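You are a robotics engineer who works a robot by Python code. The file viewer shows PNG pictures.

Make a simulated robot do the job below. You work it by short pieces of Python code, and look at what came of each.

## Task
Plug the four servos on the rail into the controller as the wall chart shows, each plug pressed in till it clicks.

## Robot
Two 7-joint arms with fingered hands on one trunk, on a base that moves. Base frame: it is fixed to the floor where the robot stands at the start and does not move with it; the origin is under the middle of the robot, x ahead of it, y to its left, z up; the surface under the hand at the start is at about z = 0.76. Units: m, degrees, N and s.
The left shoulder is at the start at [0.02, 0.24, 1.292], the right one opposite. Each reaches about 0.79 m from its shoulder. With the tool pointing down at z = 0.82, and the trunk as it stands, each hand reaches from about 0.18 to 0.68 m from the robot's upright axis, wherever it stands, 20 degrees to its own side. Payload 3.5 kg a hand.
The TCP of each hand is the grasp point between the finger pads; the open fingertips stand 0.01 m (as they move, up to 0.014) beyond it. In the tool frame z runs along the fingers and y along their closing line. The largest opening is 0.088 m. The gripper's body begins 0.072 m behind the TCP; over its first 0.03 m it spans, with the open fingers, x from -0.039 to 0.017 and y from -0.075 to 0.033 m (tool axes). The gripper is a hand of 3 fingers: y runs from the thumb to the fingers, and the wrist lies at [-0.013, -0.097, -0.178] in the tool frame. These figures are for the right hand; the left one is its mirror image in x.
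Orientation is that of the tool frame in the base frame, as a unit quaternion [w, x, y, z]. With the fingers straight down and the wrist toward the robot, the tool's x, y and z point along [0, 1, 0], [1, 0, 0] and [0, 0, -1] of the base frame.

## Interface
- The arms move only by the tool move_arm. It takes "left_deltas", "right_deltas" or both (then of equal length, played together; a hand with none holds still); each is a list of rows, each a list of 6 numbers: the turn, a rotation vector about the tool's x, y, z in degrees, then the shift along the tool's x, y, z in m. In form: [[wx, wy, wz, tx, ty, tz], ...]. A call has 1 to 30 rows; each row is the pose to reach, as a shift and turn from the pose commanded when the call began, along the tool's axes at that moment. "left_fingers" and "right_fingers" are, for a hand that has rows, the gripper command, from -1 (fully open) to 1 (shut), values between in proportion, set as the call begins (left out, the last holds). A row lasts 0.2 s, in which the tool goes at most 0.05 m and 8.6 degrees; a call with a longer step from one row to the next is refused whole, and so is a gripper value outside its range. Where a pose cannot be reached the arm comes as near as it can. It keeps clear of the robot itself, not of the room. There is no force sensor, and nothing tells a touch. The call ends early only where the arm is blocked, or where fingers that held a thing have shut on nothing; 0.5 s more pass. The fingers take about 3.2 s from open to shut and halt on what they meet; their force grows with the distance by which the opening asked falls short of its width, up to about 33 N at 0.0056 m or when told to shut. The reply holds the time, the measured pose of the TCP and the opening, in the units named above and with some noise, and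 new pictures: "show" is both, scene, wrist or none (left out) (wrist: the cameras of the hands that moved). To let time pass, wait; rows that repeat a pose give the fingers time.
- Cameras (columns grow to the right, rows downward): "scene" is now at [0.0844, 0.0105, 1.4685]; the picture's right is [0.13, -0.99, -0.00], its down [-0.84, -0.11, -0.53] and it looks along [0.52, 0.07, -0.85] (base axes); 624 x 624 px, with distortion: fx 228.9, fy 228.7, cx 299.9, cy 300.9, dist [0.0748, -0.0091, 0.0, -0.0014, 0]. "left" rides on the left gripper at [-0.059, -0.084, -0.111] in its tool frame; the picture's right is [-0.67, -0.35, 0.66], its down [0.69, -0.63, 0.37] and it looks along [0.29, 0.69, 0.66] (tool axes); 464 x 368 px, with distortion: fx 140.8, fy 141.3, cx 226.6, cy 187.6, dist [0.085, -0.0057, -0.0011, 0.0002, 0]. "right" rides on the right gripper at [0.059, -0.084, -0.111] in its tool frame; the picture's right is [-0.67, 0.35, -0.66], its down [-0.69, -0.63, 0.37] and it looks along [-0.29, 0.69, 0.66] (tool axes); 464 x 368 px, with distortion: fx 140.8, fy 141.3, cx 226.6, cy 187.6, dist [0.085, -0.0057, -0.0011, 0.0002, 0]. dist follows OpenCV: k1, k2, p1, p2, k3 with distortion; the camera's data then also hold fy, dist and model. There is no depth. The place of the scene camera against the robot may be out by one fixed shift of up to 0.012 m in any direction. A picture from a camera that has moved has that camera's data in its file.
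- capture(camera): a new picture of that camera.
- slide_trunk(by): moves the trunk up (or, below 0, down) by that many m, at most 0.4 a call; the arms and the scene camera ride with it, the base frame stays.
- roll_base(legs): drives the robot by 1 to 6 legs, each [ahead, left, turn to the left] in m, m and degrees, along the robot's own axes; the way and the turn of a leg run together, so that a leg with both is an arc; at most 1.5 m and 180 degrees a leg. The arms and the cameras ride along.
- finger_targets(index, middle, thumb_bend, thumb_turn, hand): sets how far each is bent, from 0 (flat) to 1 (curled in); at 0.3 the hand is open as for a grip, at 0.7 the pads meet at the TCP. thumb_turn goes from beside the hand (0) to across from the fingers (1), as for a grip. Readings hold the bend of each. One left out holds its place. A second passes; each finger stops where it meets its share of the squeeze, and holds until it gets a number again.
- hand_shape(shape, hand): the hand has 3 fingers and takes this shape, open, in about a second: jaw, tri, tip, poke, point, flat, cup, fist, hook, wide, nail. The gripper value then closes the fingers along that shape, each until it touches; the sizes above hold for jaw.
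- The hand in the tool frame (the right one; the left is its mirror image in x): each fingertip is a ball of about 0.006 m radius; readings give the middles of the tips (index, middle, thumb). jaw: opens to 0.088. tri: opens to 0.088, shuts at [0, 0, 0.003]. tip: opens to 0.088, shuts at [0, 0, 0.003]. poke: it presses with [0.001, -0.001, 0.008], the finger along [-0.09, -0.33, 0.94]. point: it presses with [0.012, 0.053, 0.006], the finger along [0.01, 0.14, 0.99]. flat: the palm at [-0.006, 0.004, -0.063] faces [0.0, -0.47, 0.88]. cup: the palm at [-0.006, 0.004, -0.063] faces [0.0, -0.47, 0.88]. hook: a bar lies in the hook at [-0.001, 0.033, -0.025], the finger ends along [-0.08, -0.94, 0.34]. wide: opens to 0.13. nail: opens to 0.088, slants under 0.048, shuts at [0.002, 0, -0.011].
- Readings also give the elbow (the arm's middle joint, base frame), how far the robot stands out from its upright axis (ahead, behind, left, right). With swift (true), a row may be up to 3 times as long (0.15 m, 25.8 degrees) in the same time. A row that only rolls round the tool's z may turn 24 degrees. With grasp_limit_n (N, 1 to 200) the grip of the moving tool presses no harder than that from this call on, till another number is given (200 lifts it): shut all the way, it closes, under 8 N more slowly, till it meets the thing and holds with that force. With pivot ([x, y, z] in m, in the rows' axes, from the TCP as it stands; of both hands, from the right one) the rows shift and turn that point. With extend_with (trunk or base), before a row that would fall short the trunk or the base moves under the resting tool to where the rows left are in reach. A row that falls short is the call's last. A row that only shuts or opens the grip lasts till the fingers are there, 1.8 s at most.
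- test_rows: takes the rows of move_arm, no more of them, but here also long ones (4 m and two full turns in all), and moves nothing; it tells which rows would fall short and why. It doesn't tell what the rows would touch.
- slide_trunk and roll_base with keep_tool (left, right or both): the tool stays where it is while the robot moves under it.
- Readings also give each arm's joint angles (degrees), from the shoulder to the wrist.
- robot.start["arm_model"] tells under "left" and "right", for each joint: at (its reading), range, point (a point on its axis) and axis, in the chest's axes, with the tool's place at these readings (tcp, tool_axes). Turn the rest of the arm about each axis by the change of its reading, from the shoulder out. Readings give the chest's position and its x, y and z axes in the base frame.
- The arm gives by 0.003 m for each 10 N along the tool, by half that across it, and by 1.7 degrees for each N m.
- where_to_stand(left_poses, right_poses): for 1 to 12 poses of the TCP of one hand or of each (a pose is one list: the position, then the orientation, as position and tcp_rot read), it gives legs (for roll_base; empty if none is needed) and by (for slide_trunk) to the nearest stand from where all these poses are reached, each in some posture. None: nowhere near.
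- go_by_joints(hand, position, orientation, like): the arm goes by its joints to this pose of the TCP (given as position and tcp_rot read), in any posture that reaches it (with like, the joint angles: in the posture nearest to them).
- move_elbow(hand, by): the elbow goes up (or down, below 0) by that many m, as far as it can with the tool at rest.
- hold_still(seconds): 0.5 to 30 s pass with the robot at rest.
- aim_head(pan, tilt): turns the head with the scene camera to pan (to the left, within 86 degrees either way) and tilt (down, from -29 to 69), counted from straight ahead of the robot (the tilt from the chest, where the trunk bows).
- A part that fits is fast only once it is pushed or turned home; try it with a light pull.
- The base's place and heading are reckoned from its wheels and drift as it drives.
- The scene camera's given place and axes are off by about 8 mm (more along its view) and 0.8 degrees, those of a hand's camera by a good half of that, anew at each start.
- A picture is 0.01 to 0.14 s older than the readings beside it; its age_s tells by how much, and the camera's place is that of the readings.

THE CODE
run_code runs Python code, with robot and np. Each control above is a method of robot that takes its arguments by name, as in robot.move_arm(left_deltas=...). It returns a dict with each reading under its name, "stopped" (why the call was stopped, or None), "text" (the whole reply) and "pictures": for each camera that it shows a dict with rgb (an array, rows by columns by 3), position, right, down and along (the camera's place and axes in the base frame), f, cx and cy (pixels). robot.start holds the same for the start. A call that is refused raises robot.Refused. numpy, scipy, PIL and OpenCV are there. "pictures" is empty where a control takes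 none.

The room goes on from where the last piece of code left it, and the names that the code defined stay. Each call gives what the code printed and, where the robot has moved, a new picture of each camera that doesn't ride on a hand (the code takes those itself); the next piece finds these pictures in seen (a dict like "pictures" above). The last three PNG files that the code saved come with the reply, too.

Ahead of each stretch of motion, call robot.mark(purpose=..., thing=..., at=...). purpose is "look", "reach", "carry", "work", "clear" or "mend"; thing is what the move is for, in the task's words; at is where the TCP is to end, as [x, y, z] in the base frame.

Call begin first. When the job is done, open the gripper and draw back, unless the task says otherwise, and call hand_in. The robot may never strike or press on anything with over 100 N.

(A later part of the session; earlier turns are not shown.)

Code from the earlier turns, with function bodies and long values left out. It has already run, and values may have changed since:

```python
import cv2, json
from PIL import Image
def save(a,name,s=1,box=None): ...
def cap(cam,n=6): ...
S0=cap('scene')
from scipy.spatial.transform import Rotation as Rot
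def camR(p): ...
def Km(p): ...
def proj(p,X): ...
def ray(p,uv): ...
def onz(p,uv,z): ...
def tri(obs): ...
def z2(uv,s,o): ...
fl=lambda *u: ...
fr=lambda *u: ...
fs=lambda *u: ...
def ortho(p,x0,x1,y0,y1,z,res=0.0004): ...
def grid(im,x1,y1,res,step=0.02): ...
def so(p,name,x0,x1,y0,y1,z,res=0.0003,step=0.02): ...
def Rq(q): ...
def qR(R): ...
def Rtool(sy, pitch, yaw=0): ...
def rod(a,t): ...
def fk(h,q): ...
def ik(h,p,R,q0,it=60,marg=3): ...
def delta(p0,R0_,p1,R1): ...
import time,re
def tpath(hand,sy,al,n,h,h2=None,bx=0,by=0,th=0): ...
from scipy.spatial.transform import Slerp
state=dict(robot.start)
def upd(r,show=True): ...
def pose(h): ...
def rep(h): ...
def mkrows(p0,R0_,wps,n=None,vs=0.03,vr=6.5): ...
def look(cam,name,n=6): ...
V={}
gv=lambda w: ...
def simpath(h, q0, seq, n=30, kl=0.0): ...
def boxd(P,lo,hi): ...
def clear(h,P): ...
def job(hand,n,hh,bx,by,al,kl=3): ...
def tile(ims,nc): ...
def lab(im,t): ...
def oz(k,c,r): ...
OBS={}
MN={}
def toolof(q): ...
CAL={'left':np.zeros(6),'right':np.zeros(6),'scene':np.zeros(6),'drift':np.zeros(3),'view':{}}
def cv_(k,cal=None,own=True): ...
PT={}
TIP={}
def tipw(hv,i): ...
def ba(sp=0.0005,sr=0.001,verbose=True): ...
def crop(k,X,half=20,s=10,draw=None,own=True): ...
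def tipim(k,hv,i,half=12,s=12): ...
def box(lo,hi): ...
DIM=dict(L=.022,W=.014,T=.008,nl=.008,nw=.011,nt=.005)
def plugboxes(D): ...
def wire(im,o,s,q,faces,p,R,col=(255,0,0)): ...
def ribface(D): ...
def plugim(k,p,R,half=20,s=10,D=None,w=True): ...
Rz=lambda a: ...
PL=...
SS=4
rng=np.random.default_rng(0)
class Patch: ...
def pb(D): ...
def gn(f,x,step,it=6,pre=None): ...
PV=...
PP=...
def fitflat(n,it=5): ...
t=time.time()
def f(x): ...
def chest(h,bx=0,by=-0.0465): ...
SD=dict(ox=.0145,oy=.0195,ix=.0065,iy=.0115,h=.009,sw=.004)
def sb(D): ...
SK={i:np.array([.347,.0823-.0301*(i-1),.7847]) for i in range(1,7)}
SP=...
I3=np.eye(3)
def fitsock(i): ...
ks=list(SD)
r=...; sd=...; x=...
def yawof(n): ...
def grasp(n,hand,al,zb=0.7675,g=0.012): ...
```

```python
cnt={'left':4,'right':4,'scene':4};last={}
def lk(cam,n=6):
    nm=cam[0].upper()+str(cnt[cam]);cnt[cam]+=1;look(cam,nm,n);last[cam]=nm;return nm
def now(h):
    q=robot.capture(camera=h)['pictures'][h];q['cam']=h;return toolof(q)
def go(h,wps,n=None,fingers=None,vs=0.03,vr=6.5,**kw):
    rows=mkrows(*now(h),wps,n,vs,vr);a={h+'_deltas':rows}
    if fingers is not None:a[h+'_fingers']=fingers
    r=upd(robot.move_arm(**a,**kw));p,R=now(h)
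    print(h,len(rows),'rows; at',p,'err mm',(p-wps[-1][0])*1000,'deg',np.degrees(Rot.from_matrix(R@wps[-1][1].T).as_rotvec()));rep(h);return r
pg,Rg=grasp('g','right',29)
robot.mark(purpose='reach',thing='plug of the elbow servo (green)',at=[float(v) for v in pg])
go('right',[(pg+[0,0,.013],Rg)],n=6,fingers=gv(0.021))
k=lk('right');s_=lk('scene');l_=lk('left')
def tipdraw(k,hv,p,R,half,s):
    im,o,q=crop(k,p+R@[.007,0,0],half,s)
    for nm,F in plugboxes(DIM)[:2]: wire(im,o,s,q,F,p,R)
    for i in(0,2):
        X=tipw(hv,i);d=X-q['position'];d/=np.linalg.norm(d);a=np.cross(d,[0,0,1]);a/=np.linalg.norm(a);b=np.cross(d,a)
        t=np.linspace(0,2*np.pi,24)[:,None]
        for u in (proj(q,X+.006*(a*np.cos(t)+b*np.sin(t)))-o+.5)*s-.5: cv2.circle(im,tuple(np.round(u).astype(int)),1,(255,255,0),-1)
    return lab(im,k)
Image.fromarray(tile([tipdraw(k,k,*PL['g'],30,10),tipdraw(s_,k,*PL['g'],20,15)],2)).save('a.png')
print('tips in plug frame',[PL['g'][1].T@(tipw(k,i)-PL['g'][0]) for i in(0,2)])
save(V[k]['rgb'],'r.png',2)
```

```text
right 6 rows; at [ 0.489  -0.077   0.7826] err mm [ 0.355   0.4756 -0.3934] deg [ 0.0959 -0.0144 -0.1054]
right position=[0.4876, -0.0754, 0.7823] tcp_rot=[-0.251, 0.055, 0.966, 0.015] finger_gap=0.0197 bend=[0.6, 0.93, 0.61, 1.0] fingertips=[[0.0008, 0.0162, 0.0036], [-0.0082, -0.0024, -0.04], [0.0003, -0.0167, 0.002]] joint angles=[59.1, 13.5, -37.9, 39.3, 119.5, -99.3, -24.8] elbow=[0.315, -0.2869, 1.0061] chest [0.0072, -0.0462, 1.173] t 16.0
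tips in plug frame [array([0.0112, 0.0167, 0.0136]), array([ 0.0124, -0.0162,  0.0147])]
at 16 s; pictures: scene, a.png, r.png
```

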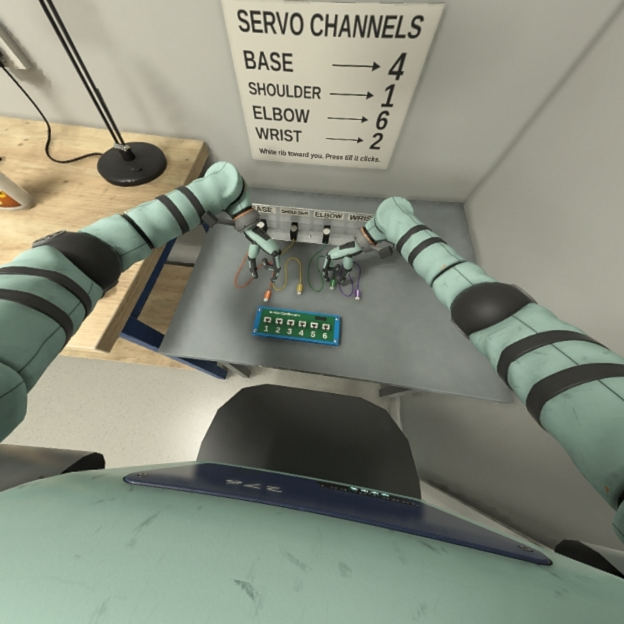

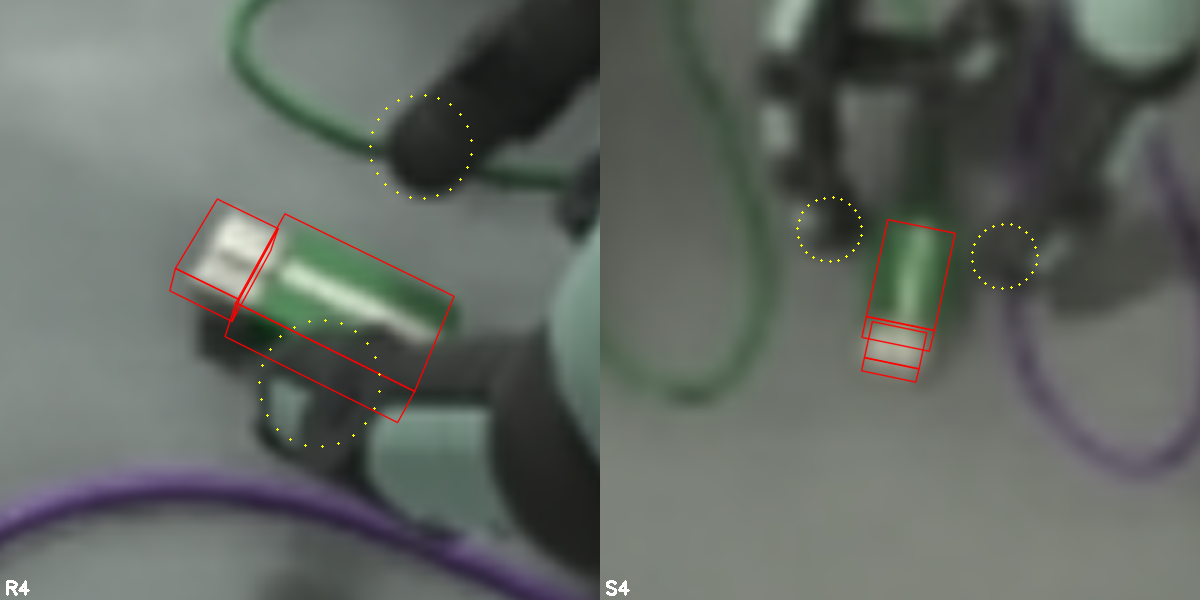

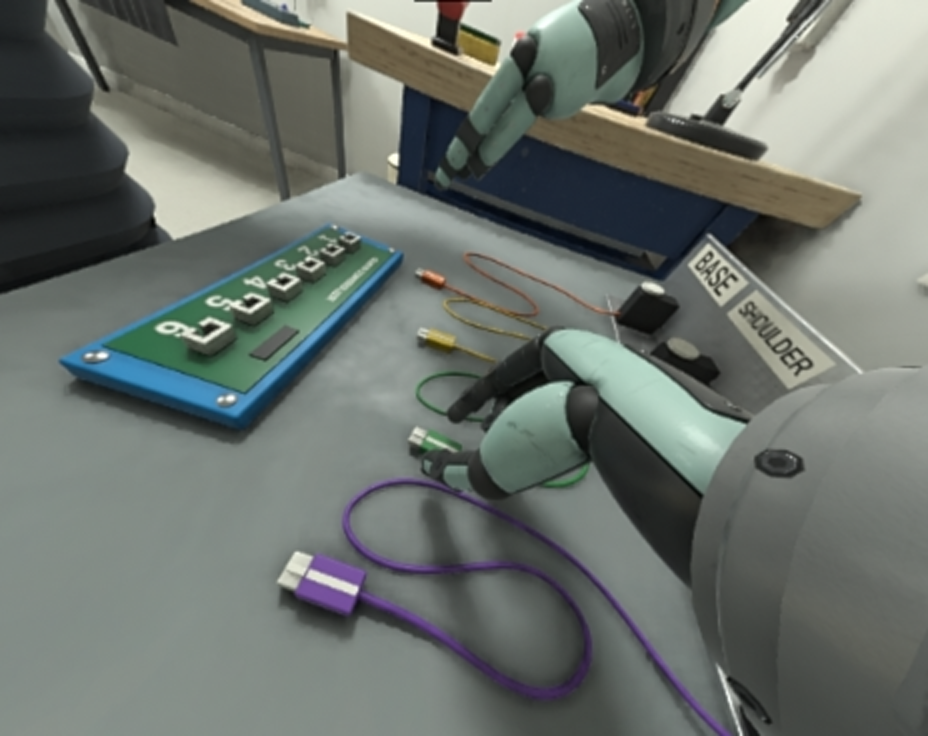

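```python
def shiftobs(k,boxes,p,R,ref,half,r=1,mask=None):
    X=p+R@ref;P=Patch(k,X,half,mask=mask);d=X-P.c;dist=np.linalg.norm(d);d/=dist;a=np.cross(d,[0,0,1]);a/=np.linalg.norm(a);B=np.array([a,np.cross(d,a)]).T
    x,sd,e=gn(lambda x:P.res(boxes,p+B@x,R),[0,0],[dist/P.q['f']*.2]*2,5,lambda x,i:P.near(boxes,p+B@x,R,r))
    return proj(P.q,X+B@x),e,proj(P.q,X+B@x)-proj(P.q,X)
REF=np.array([.007,0,.002])
def addview(k,socks,plugs,pr=True):
    for i in socks:
        uv,e,d=shiftobs(k,sb(SD),SK[i],I3,np.zeros(3),20);OBS[k,f's{i}']=(uv,0.2)
        if pr:print(k,i,round(e,2),d)
    for n in plugs:
        uv,e,d=shiftobs(k,pb(DIM),*PL[n],REF,28,2);OBS[k,'P'+n]=(uv,0.2)
        if pr:print(k,n,round(e,2),d)
def sync():
    for i in SK:
        if f's{i}' in PT: SK[i]=PT[f's{i}'].copy()
    for n in PL: PL[n]=(PT['P'+n]-PL[n][1]@REF,PL[n][1])
    print({i:SK[i] for i in(1,2,4,6)});print({n:PL[n][0] for n in PL})
for key in [x for x in OBS if 'nose' in x[1]]: del OBS[key]
for k,(ss,pp) in {'L0':((1,2,4),'oygp'),'R0':((),'ygp'),'L1':((1,2,6),'oy'),'R1':((4,6),'ogp'),'L1b':((1,2,6),'oy'),'R1b':((4,6),'ogp'),'L2':((1,2,4,6),'o'),'L3':((1,2,4,6),'o'),'R2':((1,2,4,6),'op'),'R3':((1,2,4,6),'op'),'R4':((4,6),'oyp'),'S1':((1,2,4,6),'oygp'),'S2':((1,2,4,6),'oygp'),'S3':((1,2,4,6),'oygp')}.items(): addview(k,ss,pp,k=='R4')
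ba(sp=0.0003,sr=0.0007);sync()
p=PL['g'][0]
ims=[grid(ortho(cv_(k),.455,.52,-.115,-.04,p[2]-.0027,0.00017),.52,-.04,.00017,.01) for k in('R4','R1b','R0','S2')]
Image.fromarray(tile(ims,2)).save('a.png')
print([tipw('R4',i) for i in(0,2)])
```

```text
R4 4 1.16 [1.3796 1.3228]
R4 6 1.27 [2.2735 1.4211]
R4 o 0.84 [0.4989 0.9187]
R4 y 0.99 [0.8258 0.7584]
R4 p 1.14 [2.358  0.8308]
left [-0.004   0.0027 -0.0012 -0.0056 -0.0059  0.001 ] sd [0.0005 0.0006 0.0006 0.0016 0.0016 0.0013]
right [-0.0014 -0.0031 -0.006   0.0016  0.0004 -0.0026] sd [0.0005 0.0005 0.0005 0.0015 0.0016 0.0014]
scene [ 0.0029 -0.0112  0.0109 -0.0083 -0.0007 -0.0067] sd [0.0014 0.0015 0.0009 0.0025 0.0024 0.0018]
drift [ 0.0001 -0.001  -0.0008]
L0 rms 0.40 [-0.     -0.0001  0.     -0.0002  0.0001  0.0001]
L1 rms 0.50 [-0.0001  0.0001  0.0001  0.      0.0003 -0.0001]
L1b rms 0.40 [ 0.0002 -0.0003  0.0001 -0.0007 -0.0004  0.0002]
L2 rms 0.47 [-0.      0.0001 -0.0003  0.0005 -0.0001 -0.0001]
L3 rms 0.36 [ 0.0001  0.0001  0.      0.0001 -0.0001  0.    ]
R0 rms 0.76 [ 0.0001  0.      0.0001  0.0001 -0.0002 -0.0001]
R1 rms 0.33 [ 0.0001 -0.0001  0.     -0.0002 -0.0001 -0.    ]
R1b rms 0.47 [-0.      0.0001  0.      0.0003  0.      0.0001]
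R2 rms 0.47 [ 0.0002  0.0002 -0.0004 -0.0001 -0.0005  0.0001]
R3 rms 0.29 [ 0.     -0.0001 -0.     -0.0001 -0.      0.    ]
R4 rms 0.30 [-0.0008 -0.      0.0003  0.0002  0.0006  0.0001]
S1 rms 0.39 [ 0.      0.0001 -0.      0.0003  0.0001  0.0001]
S2 rms 0.44 [ 0.      0.     -0.      0.0001  0.      0.0001]
S3 rms 0.42 [-0.     -0.0001  0.     -0.0004 -0.     -0.0001]
('L3', 'L3', 0) rms 0.91 [ 0.1917 -1.2781]
('L0', 'L0', 0) rms 0.32 [0.2396 0.3885]
('R3', 'R3', 0) rms 0.24 [0.2064 0.2688]
('R0', 'R0', 0) rms 1.17 [0.1379 1.6476]
('S2', 'L2', 0) rms 0.32 [-0.4438  0.0663]
('S2', 'L2', 2) rms 0.90 [-1.2048  0.4285]
('S2', 'R2', 0) rms 0.33 [ 0.4235 -0.1964]
('S2', 'R2', 2) rms 0.56 [ 0.287  -0.7359]
('L3', 'R3', 2) rms 0.82 [-1.0165  0.5521]
('R3', 'L3', 0) rms 0.70 [-0.9402  0.3032]
FL [0.377  0.1112 0.7734]
FR [ 0.3772 -0.0954  0.773 ]
NL [0.3166 0.1112 0.7736]
NR [ 0.3167 -0.0952  0.7729]
Pg [ 0.483  -0.0768  0.768 ]
Po [0.4229 0.1008 0.7681]
Pp [ 0.4591 -0.1479  0.7675]
Py [0.4556 0.0144 0.7676]
chip [ 0.3719 -0.0533  0.7761]
s1 [0.3477 0.0825 0.785 ]
s2 [0.3477 0.0523 0.7849]
s4 [ 0.3477 -0.008   0.7848]
s6 [ 0.3478 -0.0681  0.7846]
{1: array([0.3477, 0.0825, 0.785 ]), 2: array([0.3477, 0.0523, 0.7849]), 4: array([ 0.3477, -0.008 ,  0.7848]), 6: array([ 0.3478, -0.0681,  0.7846])}
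{'p': array([ 0.4521, -0.1479,  0.7655]), 'g': array([ 0.4761, -0.076 ,  0.766 ]), 'y': array([0.4486, 0.0141, 0.7656]), 'o': array([0.4159, 0.1015, 0.7661])}
[array([ 0.4884, -0.0606,  0.7798]), array([ 0.4859, -0.0934,  0.7809])]
at 16 s; pictures: a.png
```

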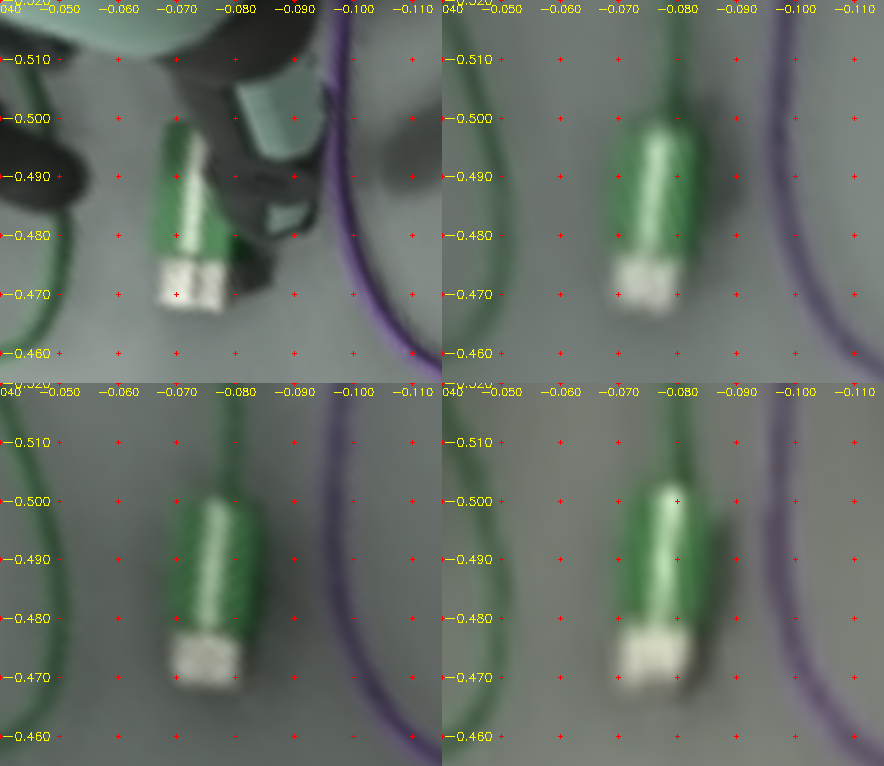

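```python
p,R=now('right')
go('right',[(p+[.0005,.002,-.005],Rg),(p+[.0005,.002,-.0128],Rg)],n=4)
k1=lk('right')
def hold(h,f,n=1,**kw):
    r=upd(robot.move_arm(**{h+'_deltas':[[0]*6]*n,h+'_fingers':f},**kw));rep(h);return r
hold('right',1.0)
k=lk('right');s_=lk('scene')
print(now('right')[0],[PL['g'][1].T@(tipw(k,i)-PL['g'][0]) for i in(0,2)])
Image.fromarray(tile([tipdraw(k1,k1,*PL['g'],30,10),tipdraw(k,k,*PL['g'],30,10),plugim(k,*PL['g'],30,10,w=False),tipdraw(s_,k,*PL['g'],20,15)],2)).save('a.png')
```

```text
right 4 rows; at [ 0.4882 -0.0746  0.7713] err mm [-1.3741  0.387   1.5483] deg [ 0.1381  0.0955 -0.151 ]
right position=[0.4882, -0.0755, 0.7712] tcp_rot=[-0.251, 0.055, 0.966, 0.016] finger_gap=0.0197 bend=[0.6, 0.93, 0.61, 1.0] fingertips=[[0.0008, 0.0162, 0.0036], [-0.0082, -0.0024, -0.04], [0.0003, -0.0167, 0.002]] joint angles=[60.0, 11.5, -37.6, 34.2, 118.8, -98.4, -28.5] elbow=[0.3147, -0.2757, 1.0095] chest [0.0072, -0.0462, 1.173] t 17.1
right position=[0.4883, -0.0755, 0.7714] tcp_rot=[-0.251, 0.055, 0.966, 0.015] finger_gap=0.0058 bend=[0.68, 0.96, 0.65, 1.0] fingertips=[[0.0009, 0.0087, 0.0028], [-0.0074, -0.0029, -0.0435], [-0.0037, -0.0102, 0.0023]] joint angles=[60.0, 11.5, -37.6, 34.2, 118.7, -98.3, -28.5] elbow=[0.3147, -0.2757, 1.0095] chest [0.0072, -0.0462, 1.173] t 18.4
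[ 0.4882 -0.0744  0.7718] [array([0.0097, 0.0116, 0.0037]), array([ 0.0139, -0.0073,  0.0019])]
at 19 s; pictures: scene, a.png
```

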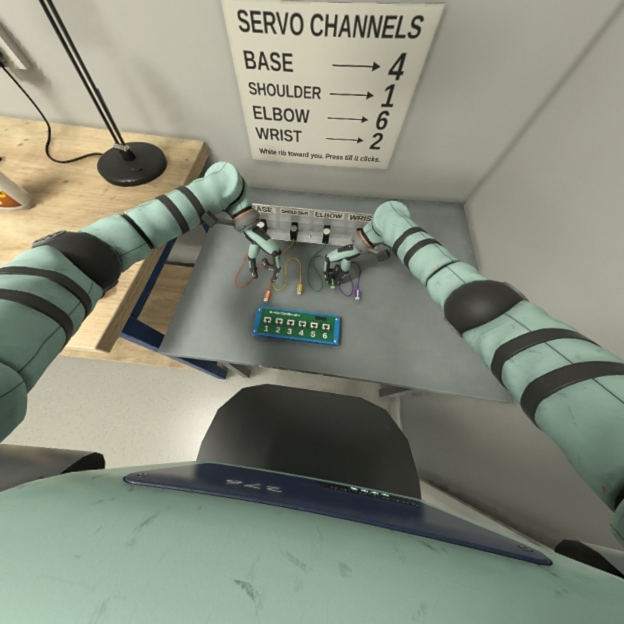

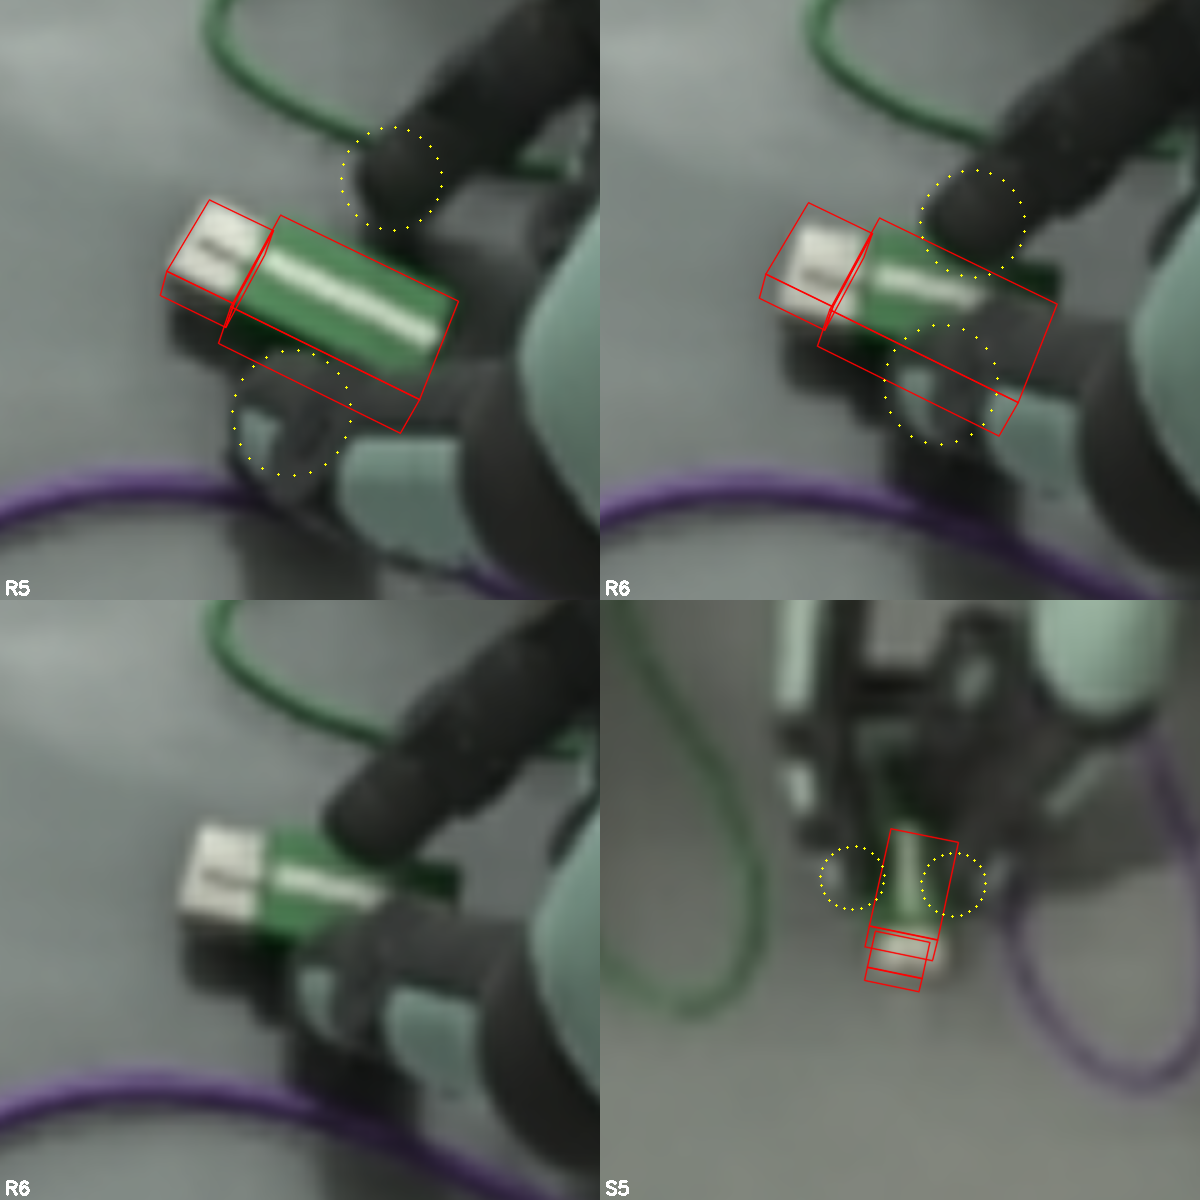

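```python
def darkmask(th=75,ch=14,er=3):
    def f(s):
        im=cv2.GaussianBlur(s.im,(0,0),.5);m=(im.max(-1)<th)&(im.max(-1)-im.min(-1)<ch)
        return 1-cv2.dilate(m.astype(np.uint8),np.ones((er,er),np.uint8))
    return f
def fit6(Ps,p,R,it=8,prior=None,r=2):
    c=p+R@[.008,0,0]
    def po(x): Rn=Rot.from_rotvec(np.radians(x[3:])).as_matrix()@R;return c+x[:3]-Rn@[.008,0,0],Rn
    f=lambda x:np.concatenate([P.res(pb(DIM),*po(x)) for P in Ps]+([prior(*po(x))] if prior else []))
    x,sd,e=gn(f,np.zeros(6),[.0003]*3+[1.5]*3,it,lambda x,i:[P.near(pb(DIM),*po(x),r) for P in Ps])
    print('fit sd',sd,'rms',round(e,2));return po(x)
c=PL['g'][0]+[.007,0,0]
Ps=[Patch('R6',c,22,mask=darkmask()),Patch('S5',c,10,mask=darkmask(60))]
pp,RR=fit6(Ps,PL['g'][0],Rz(8));print(pp,Rot.from_matrix(RR).as_euler('xyz',degrees=True))
print([RR.T@(tipw('R6',i)-pp) for i in(0,2)])
Image.fromarray(tile([P.show() for P in Ps],2)).save('a.png')
gam=lambda im,g=.55:(255*(im/255.)**g).astype(np.uint8)
l_=lk('left')
Image.fromarray(gam(tile([crop('R5',c,40,8)[0],crop('R6',c,40,8)[0],crop('S4',c,20,16)[0],crop('S5',c,20,16)[0]],2))).save('b.png')
print(state['text'])
```

```text
fit sd [0.0001 0.0001 0.0002 0.9658 0.9026 0.5764] rms 0.75
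[ 0.4775 -0.077   0.7668] [ 3.765  -3.0117  7.726 ]
[array([0.0111, 0.0102, 0.0017]), array([ 0.0106, -0.0092,  0.0012])]
clock: 18.4
left_position: [0.4284, 0.0975, 0.8581]
left_tcp_rot: [-0.021, 0.951, -0.059, -0.301]
left_finger_gap: 0.0292
left_shape: tip
left_bend: [0.56, 0.93, 0.57, 1.0]
left_fingertips: [[-0.0001, 0.0217, 0.0033], [0.008, -0.0026, -0.0397], [0.0, -0.0223, 0.0033]]
left_joint angles: [57.0, 38.5, -51.1, 68.2, 148.8, -115.1, -13.3]
left_elbow: [0.301, 0.317, 1.0401]
right_position: [0.4883, -0.0755, 0.7714]
right_tcp_rot: [-0.251, 0.055, 0.966, 0.015]
right_finger_gap: 0.0058
right_shape: tip
right_bend: [0.68, 0.96, 0.65, 1.0]
right_fingertips: [[0.0009, 0.0087, 0.0028], [-0.0074, -0.0029, -0.0435], [-0.0037, -0.0102, 0.0023]]
right_joint angles: [60.0, 11.5, -37.6, 34.2, 118.7, -98.3, -28.5]
right_elbow: [0.3147, -0.2757, 1.0095]
right joints allow a turn about the tool's z of: [150.0, 0.0]
trunk travel left (down, up): [-0.25, 0.204]
robot x, y, heading: [-0.0003, -0.0466, -0.1]
stands out: [0.635, 0.23, 0.44, 0.308]
chest position: [0.0072, -0.0462, 1.173]
chest axes: [[0.9933, -0.0011, -0.1155], [0.0011, 1.0, -0.0005], [0.1155, 0.0004, 0.9933]]
head pan, tilt: [7.4, 57.0]
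at 19 s; pictures: a.png, b.png
```

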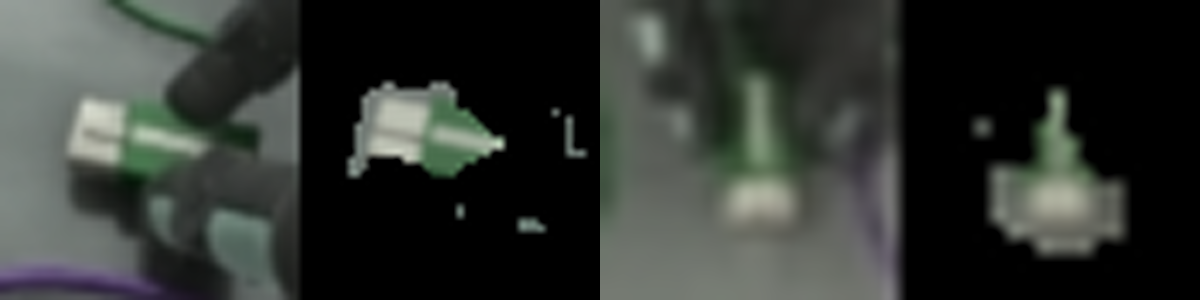

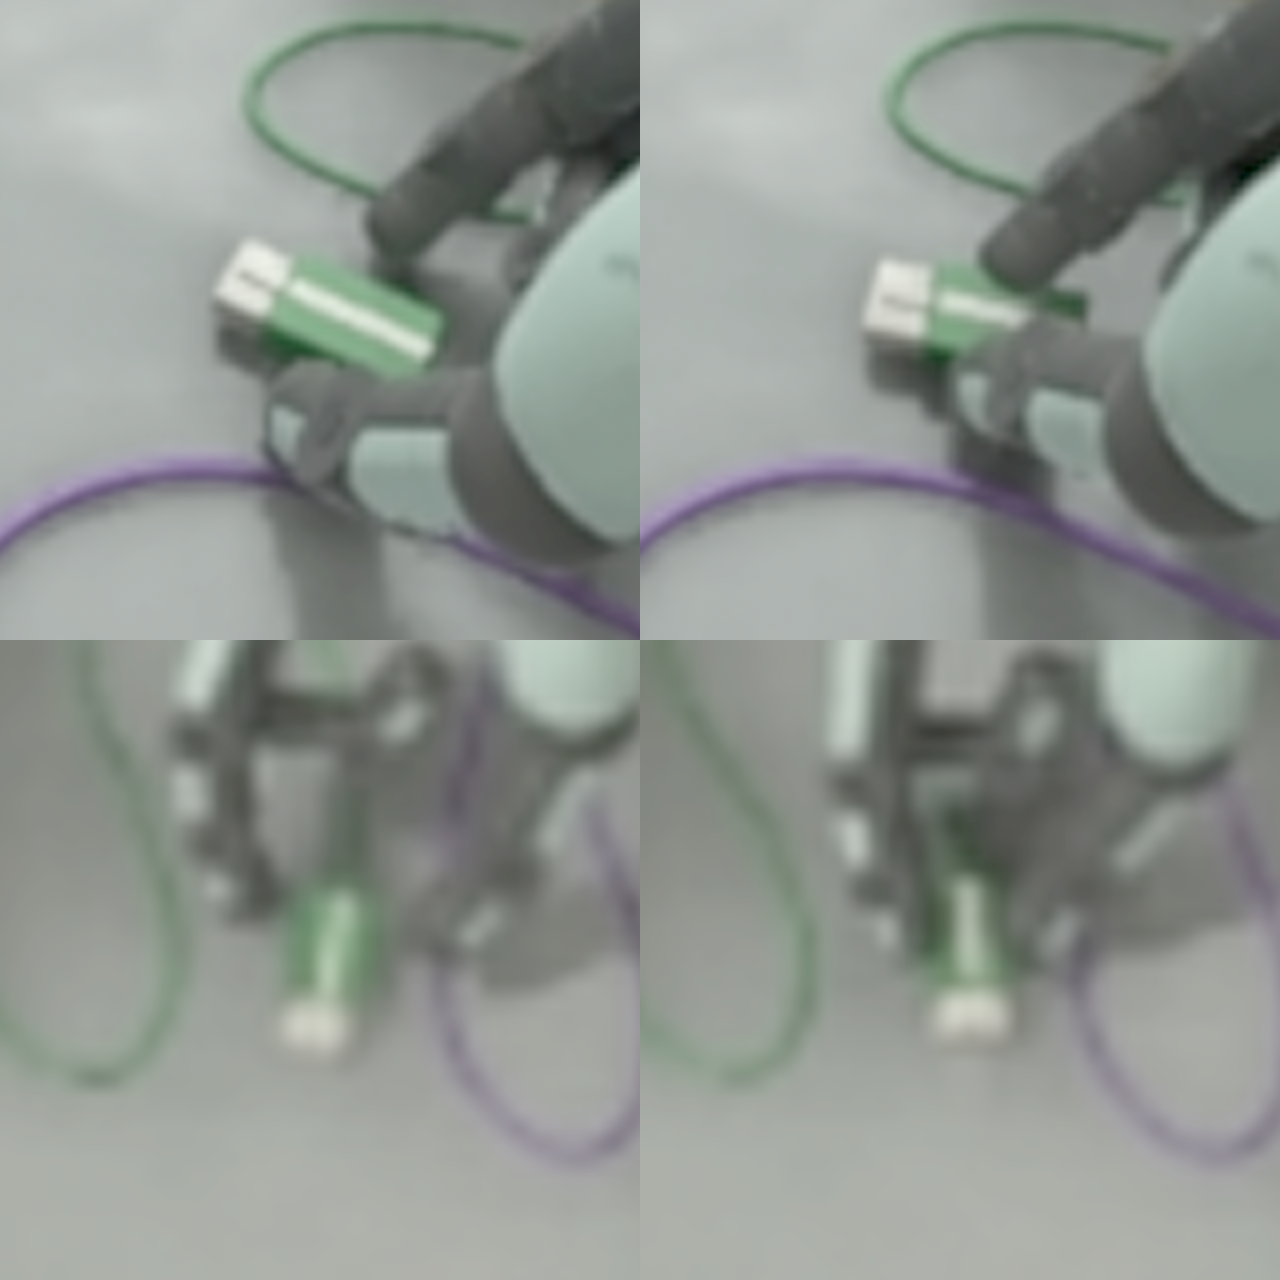

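```python
tp,tR=toolof(V['R6']);IH=(tR.T@(pp-tp),tR.T@RR)
RS=np.array([[0,0,1.],[0,1,0],[-1,0,0]]).T  # plug axes when seated
def toolfor(pj,Rp=RS,ih=None):
    ih=ih or IH;R=Rp@ih[1].T;return pj-R@ih[0],R
pi,Ri=toolfor(SK[6]);print(pi,Ri,'cam',pi+Ri@MN['right'][0],'wrist',pi+Ri@[-.013,-.097,-.178])
ims=[]
for k,hv in(('L3','R3'),('S2','R2'),('S1b','R1b'),('S0','R0'),('L4','R4'),('S4','R4')):
    V.setdefault('S0',S0);qc=cv_(hv);im,o,q=crop(k,qc['position'],30,7);im=gam(im)
    for ax,col in zip(('right','down','along'),((255,0,0),(0,255,0),(0,0,255))):
        u=(proj(q,[qc['position'],qc['position']+.02*qc[ax]])-o+.5)*7-.5;cv2.line(im,tuple(u[0].astype(int)),tuple(u[1].astype(int)),col,1)
    wire(im,o,7,q,box([-.021,-.012,-.025],[.021,.012,0]),qc['position'],camR(qc),(255,255,0))
    ims.append(lab(im,k))
Image.fromarray(tile(ims,3)).save('a.png')
print('cam axes at insertion',(Ri@MN['right'][1]).T)
print([onz(cv_('S3'),u,.762) for u in((163,355),(300,375),(512,402))])
so(cv_('S2'),'b.png',.18,.32,-.3,.3,.762,.0005)
```

```text
[ 0.3435 -0.0667  0.7958] [[-0.5144  0.0747  0.8543]
 [ 0.2476  0.9667  0.0647]
 [-0.821   0.2448 -0.5158]] cam [ 0.212  -0.1405  0.7841] wrist [ 0.1909 -0.1752  0.8746]
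cam axes at insertion [[-0.1885  0.1277  0.9737]
 [ 0.6193 -0.754   0.2188]
 [ 0.7622  0.6443  0.0631]]
[array([0.2322, 0.3201, 0.762 ]), array([ 0.2258, -0.0194,  0.762 ]), array([ 0.2382, -0.4813,  0.762 ])]
at 19 s; pictures: a.png, b.png
```

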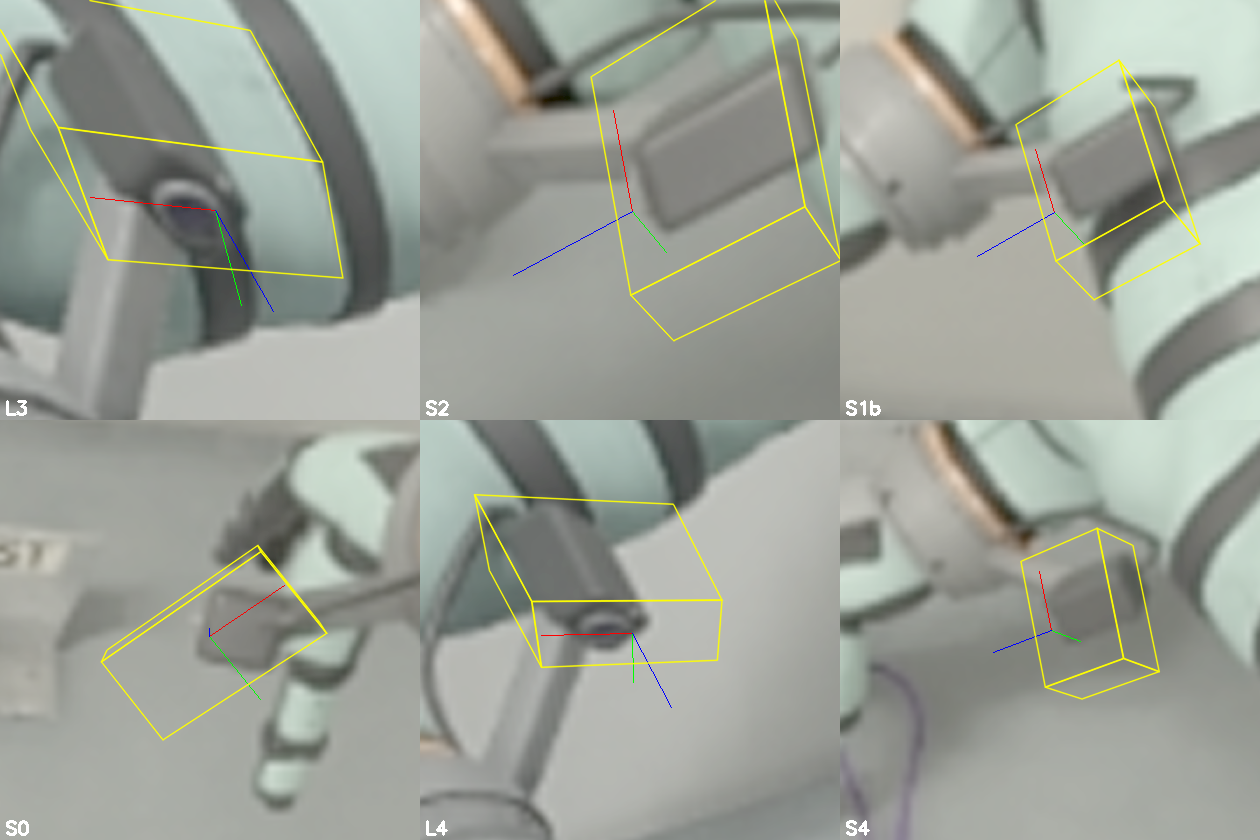

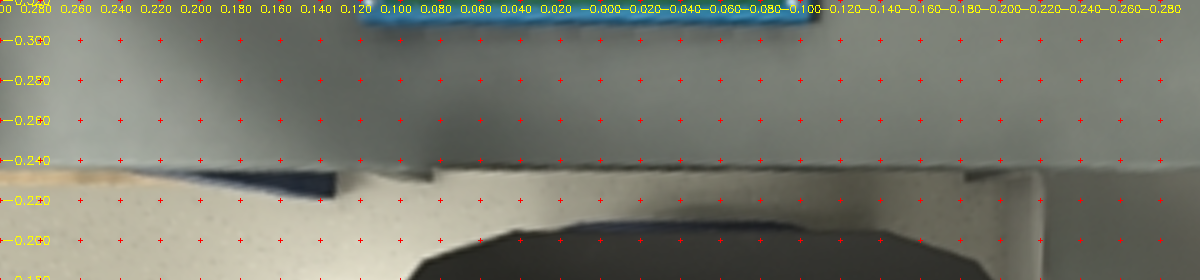

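```python
def mid(Ra,Rb,t): return Slerp([0,1],Rot.from_matrix([Ra,Rb]))(t).as_matrix()
p,R=now('right');ph,Rh=toolfor(SK[6]+[0,0,.018])
W=[(p+[-.002,0,.02],R),(p+[-.03,.002,.05],mid(R,Rh,.2)),(np.array([.42,-.07,.83]),mid(R,Rh,.5)),(ph+[.01,0,.015],mid(R,Rh,.95)),(ph,Rh)]
t=robot.test_rows(right_deltas=[delta(p,R,*w) for w in W+[(pi-[0,0,.008],Ri)]])['text'];print(t)
for kl in(1,3,8):
    o=simpath('right',state['right_joint angles'],[(*w,*chest(.115)) for w in [(p,R)]+W],n=6,kl=kl);print([x[2][3].round(3).tolist() for x in o[5::6]],min(x[2][3][1] for x in o),o[-1][0].round())
if t.startswith('every'):
    robot.mark(purpose='carry',thing='plug of the elbow servo to channel 6',at=[float(v) for v in pi])
    go('right',W[:3],vs=0.015)
    k=lk('right');s_=lk('scene');l_=lk('left')
    tp,tR=toolof(V[k]);pp,RR=tp+tR@IH[0],tR@IH[1]
    Image.fromarray(tile([tipdraw(k,k,pp,RR,30,10),tipdraw(s_,k,pp,RR,20,15),tipdraw(l_,k,pp,RR,20,15)],2)).save('a.png');save(V[k]['rgb'],'r.png',2)
    print(state['stands out'])
```

```text
every row is in reach
right fingertips at the last pose, as now bent (base frame): [[0.346, -0.059, 0.787], [0.307, -0.075, 0.816], [0.345, -0.077, 0.788]]
[[0.315, -0.29, 1.008], [0.271, -0.366, 0.972], [0.195, -0.4, 0.928], [0.02, -0.391, 0.887], [-0.006, -0.384, 0.888]] -0.40240374670346574 [ -7.  23. -45. 122.  -3. -26. -35.]
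[[0.314, -0.289, 1.008], [0.269, -0.363, 0.969], [0.194, -0.399, 0.927], [0.02, -0.391, 0.887], [-0.005, -0.385, 0.888]] -0.40122026997994165 [ -7.  23. -45. 122.  -3. -26. -35.]
[[0.313, -0.287, 1.006], [0.266, -0.359, 0.965], [0.193, -0.397, 0.925], [0.022, -0.393, 0.887], [-0.003, -0.387, 0.889]] -0.4013361439100273 [ -6.  23. -45. 122.  -5. -27. -33.]
STOPPED stopped in row 6 (right hand): the held thing left the tool; the commanded pose is now the measured one
right 10 rows; at [ 0.4582 -0.0737  0.8215] err mm [38.1897 -3.6863 -8.5152] deg [-0.9943 24.8261  2.5494]
right position=[0.4564, -0.0721, 0.823] tcp_rot=[-0.09, 0.067, 0.993, 0.032] finger_gap=0.0001 bend=[0.72, 0.93, 0.71, 1.0] fingertips=[[0.002, -0.0038, 0.0003], [-0.0067, -0.0032, -0.0403], [-0.006, 0.0016, 0.0001]] joint angles=[45.3, 26.0, -38.6, 84.3, 101.0, -85.4, -12.4] elbow=[0.2668, -0.3718, 0.9731] chest [0.007, -0.0467, 1.1721] t 20.1
[0.61, 0.23, 0.439, 0.4]
at 22 s; pictures: scene, a.png, r.png
```

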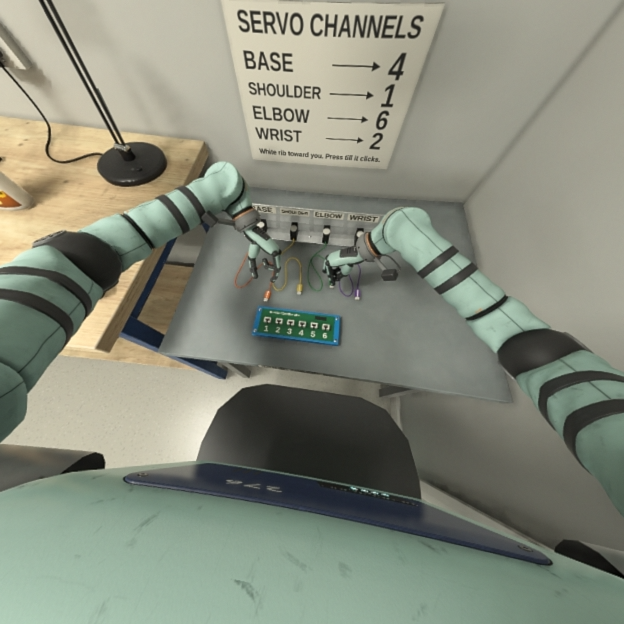

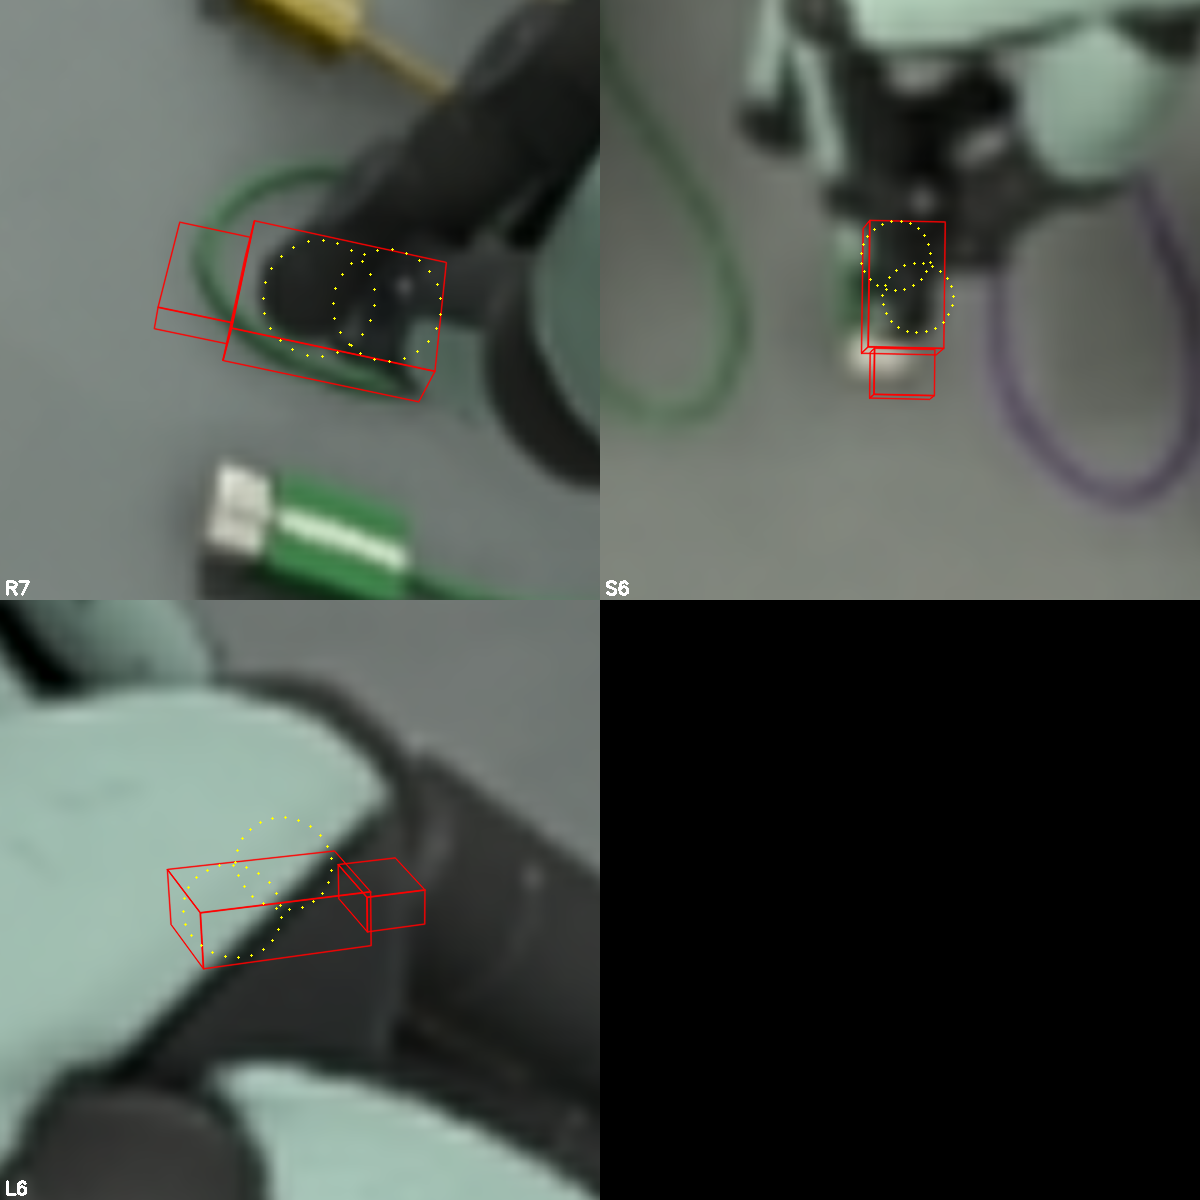

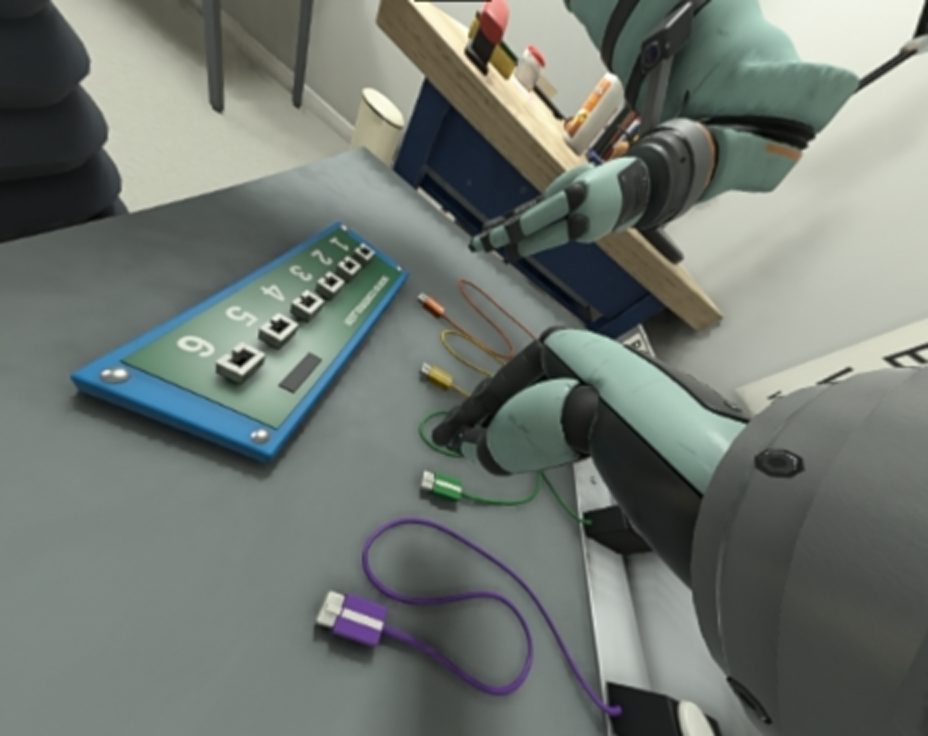

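```python
addview('R7',(1,2,4,6),'oyp');addview('R5',(4,6),'oygp')
ba(sp=0.0004,sr=0.0007,verbose=False);sync()
for k in('R2','R3','R4','R5','R7'):print(k,CAL['view'][k])
print('tips R5',[tipw('R5',i)+CAL['view']['R5'][:3] for i in(0,2)])
PL0=dict(PL)
for key in [x for x in OBS if x[1]=='Pg']: OBS[key[0],'Pg_old']=OBS.pop(key)
PT['Pg_old']=PT.pop('Pg')
def sync():
    for i in SK:
        if f's{i}' in PT: SK[i]=PT[f's{i}'].copy()
    for n in PL:
        if 'P'+n in PT: PL[n]=(PT['P'+n]-PL[n][1]@REF,PL[n][1])
    print({i:SK[i] for i in(1,2,4,6)});print({n:PL[n][0] for n in PL})
ZP=np.mean([PL[n][0][2] for n in PL]);print(ZP)
def fitplanar(n,Ps,p,yaw):
    x,sd,r=gn(lambda x:np.concatenate([P.res(pb(DIM),np.r_[x[:2],ZP],Rz(x[2])) for P in Ps]),[*p[:2],yaw],[.0003]*2+[1.5],8,lambda x,i:[P.near(pb(DIM),np.r_[x[:2],ZP],Rz(x[2])) for P in Ps])
    PL[n]=(np.r_[x[:2],ZP],Rz(x[2]));print(n,x,sd,r)
p=onz(cv_('R7'),(217,241),ZP+.003);Ps=[Patch('R7',p,20)];fitplanar('g',Ps,p,3)
Image.fromarray(Ps[0].show()).save('a.png')
so(cv_('R7'),'b.png',.42,.54,-.17,-.02,ZP-.0027,0.00017,.01)
for h in('left','right'):print(h,np.mean([toolof(q)[1].T@(q['tp']-toolof(q)[0]) for q in V.values() if q['cam']==h],0))
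```

```text
R7 1 1.69 [ 0.1147 -0.1881]
R7 2 1.11 [ 0.1138 -0.2676]
R7 4 1.33 [ 0.1056 -0.2283]
R7 6 1.46 [ 0.2023 -0.3034]
R7 o 0.74 [ 0.047  -0.2172]
R7 y 0.84 [ 0.1706 -0.2936]
R7 p 1.01 [0.4112 0.0179]
R5 4 1.29 [-0.0668 -0.4449]
R5 6 1.36 [-0.0707 -0.6247]
R5 o 0.86 [-0.14   -0.2659]
R5 y 1.02 [-0.0605 -0.4672]
R5 g 1.41 [-0.1805 -0.596 ]
R5 p 1.1 [-0.1541 -1.0694]
left [-0.0041  0.0026 -0.0011 -0.0056 -0.0058  0.0007] sd [0.0005 0.0006 0.0006 0.0017 0.0017 0.0014]
right [-0.0013 -0.0028 -0.0059  0.0021  0.0001 -0.0022] sd [0.0005 0.0005 0.0005 0.0015 0.0016 0.0014]
scene [ 0.0028 -0.0113  0.0111 -0.0083 -0.0005 -0.0072] sd [0.0015 0.0016 0.0009 0.0026 0.0025 0.0017]
drift [ 0.0001 -0.0009 -0.0008]
{1: array([0.3477, 0.0824, 0.7852]), 2: array([0.3477, 0.0522, 0.7851]), 4: array([ 0.3477, -0.008 ,  0.785 ]), 6: array([ 0.3478, -0.0681,  0.7848])}
{'p': array([ 0.452 , -0.1477,  0.7659]), 'g': array([ 0.476 , -0.0759,  0.7663]), 'y': array([0.4485, 0.0141, 0.7659]), 'o': array([0.4159, 0.1015, 0.7662])}
R2 [ 0.0002  0.0003 -0.0004 -0.     -0.0003  0.0002]
R3 [-0.     -0.      0.0001  0.0001  0.      0.    ]
R4 [-0.001   0.0001  0.0005  0.0002  0.0004  0.    ]
R5 [ 0.0002 -0.0003 -0.     -0.0001 -0.0001  0.    ]
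R7 [-0.0001  0.     -0.0003 -0.0001  0.0001 -0.0001]
tips R5 [array([ 0.4878, -0.0585,  0.7685]), array([ 0.4853, -0.0913,  0.7696])]
0.7660842518055118
g [ 0.4799 -0.0747  8.1676] [0.0001 0.     0.2158] 0.8495481873776756
left [ 0.0006 -0.0005  0.0002]
right [0.0005 0.0005 0.0003]
at 22 s; pictures: a.png, b.png
```

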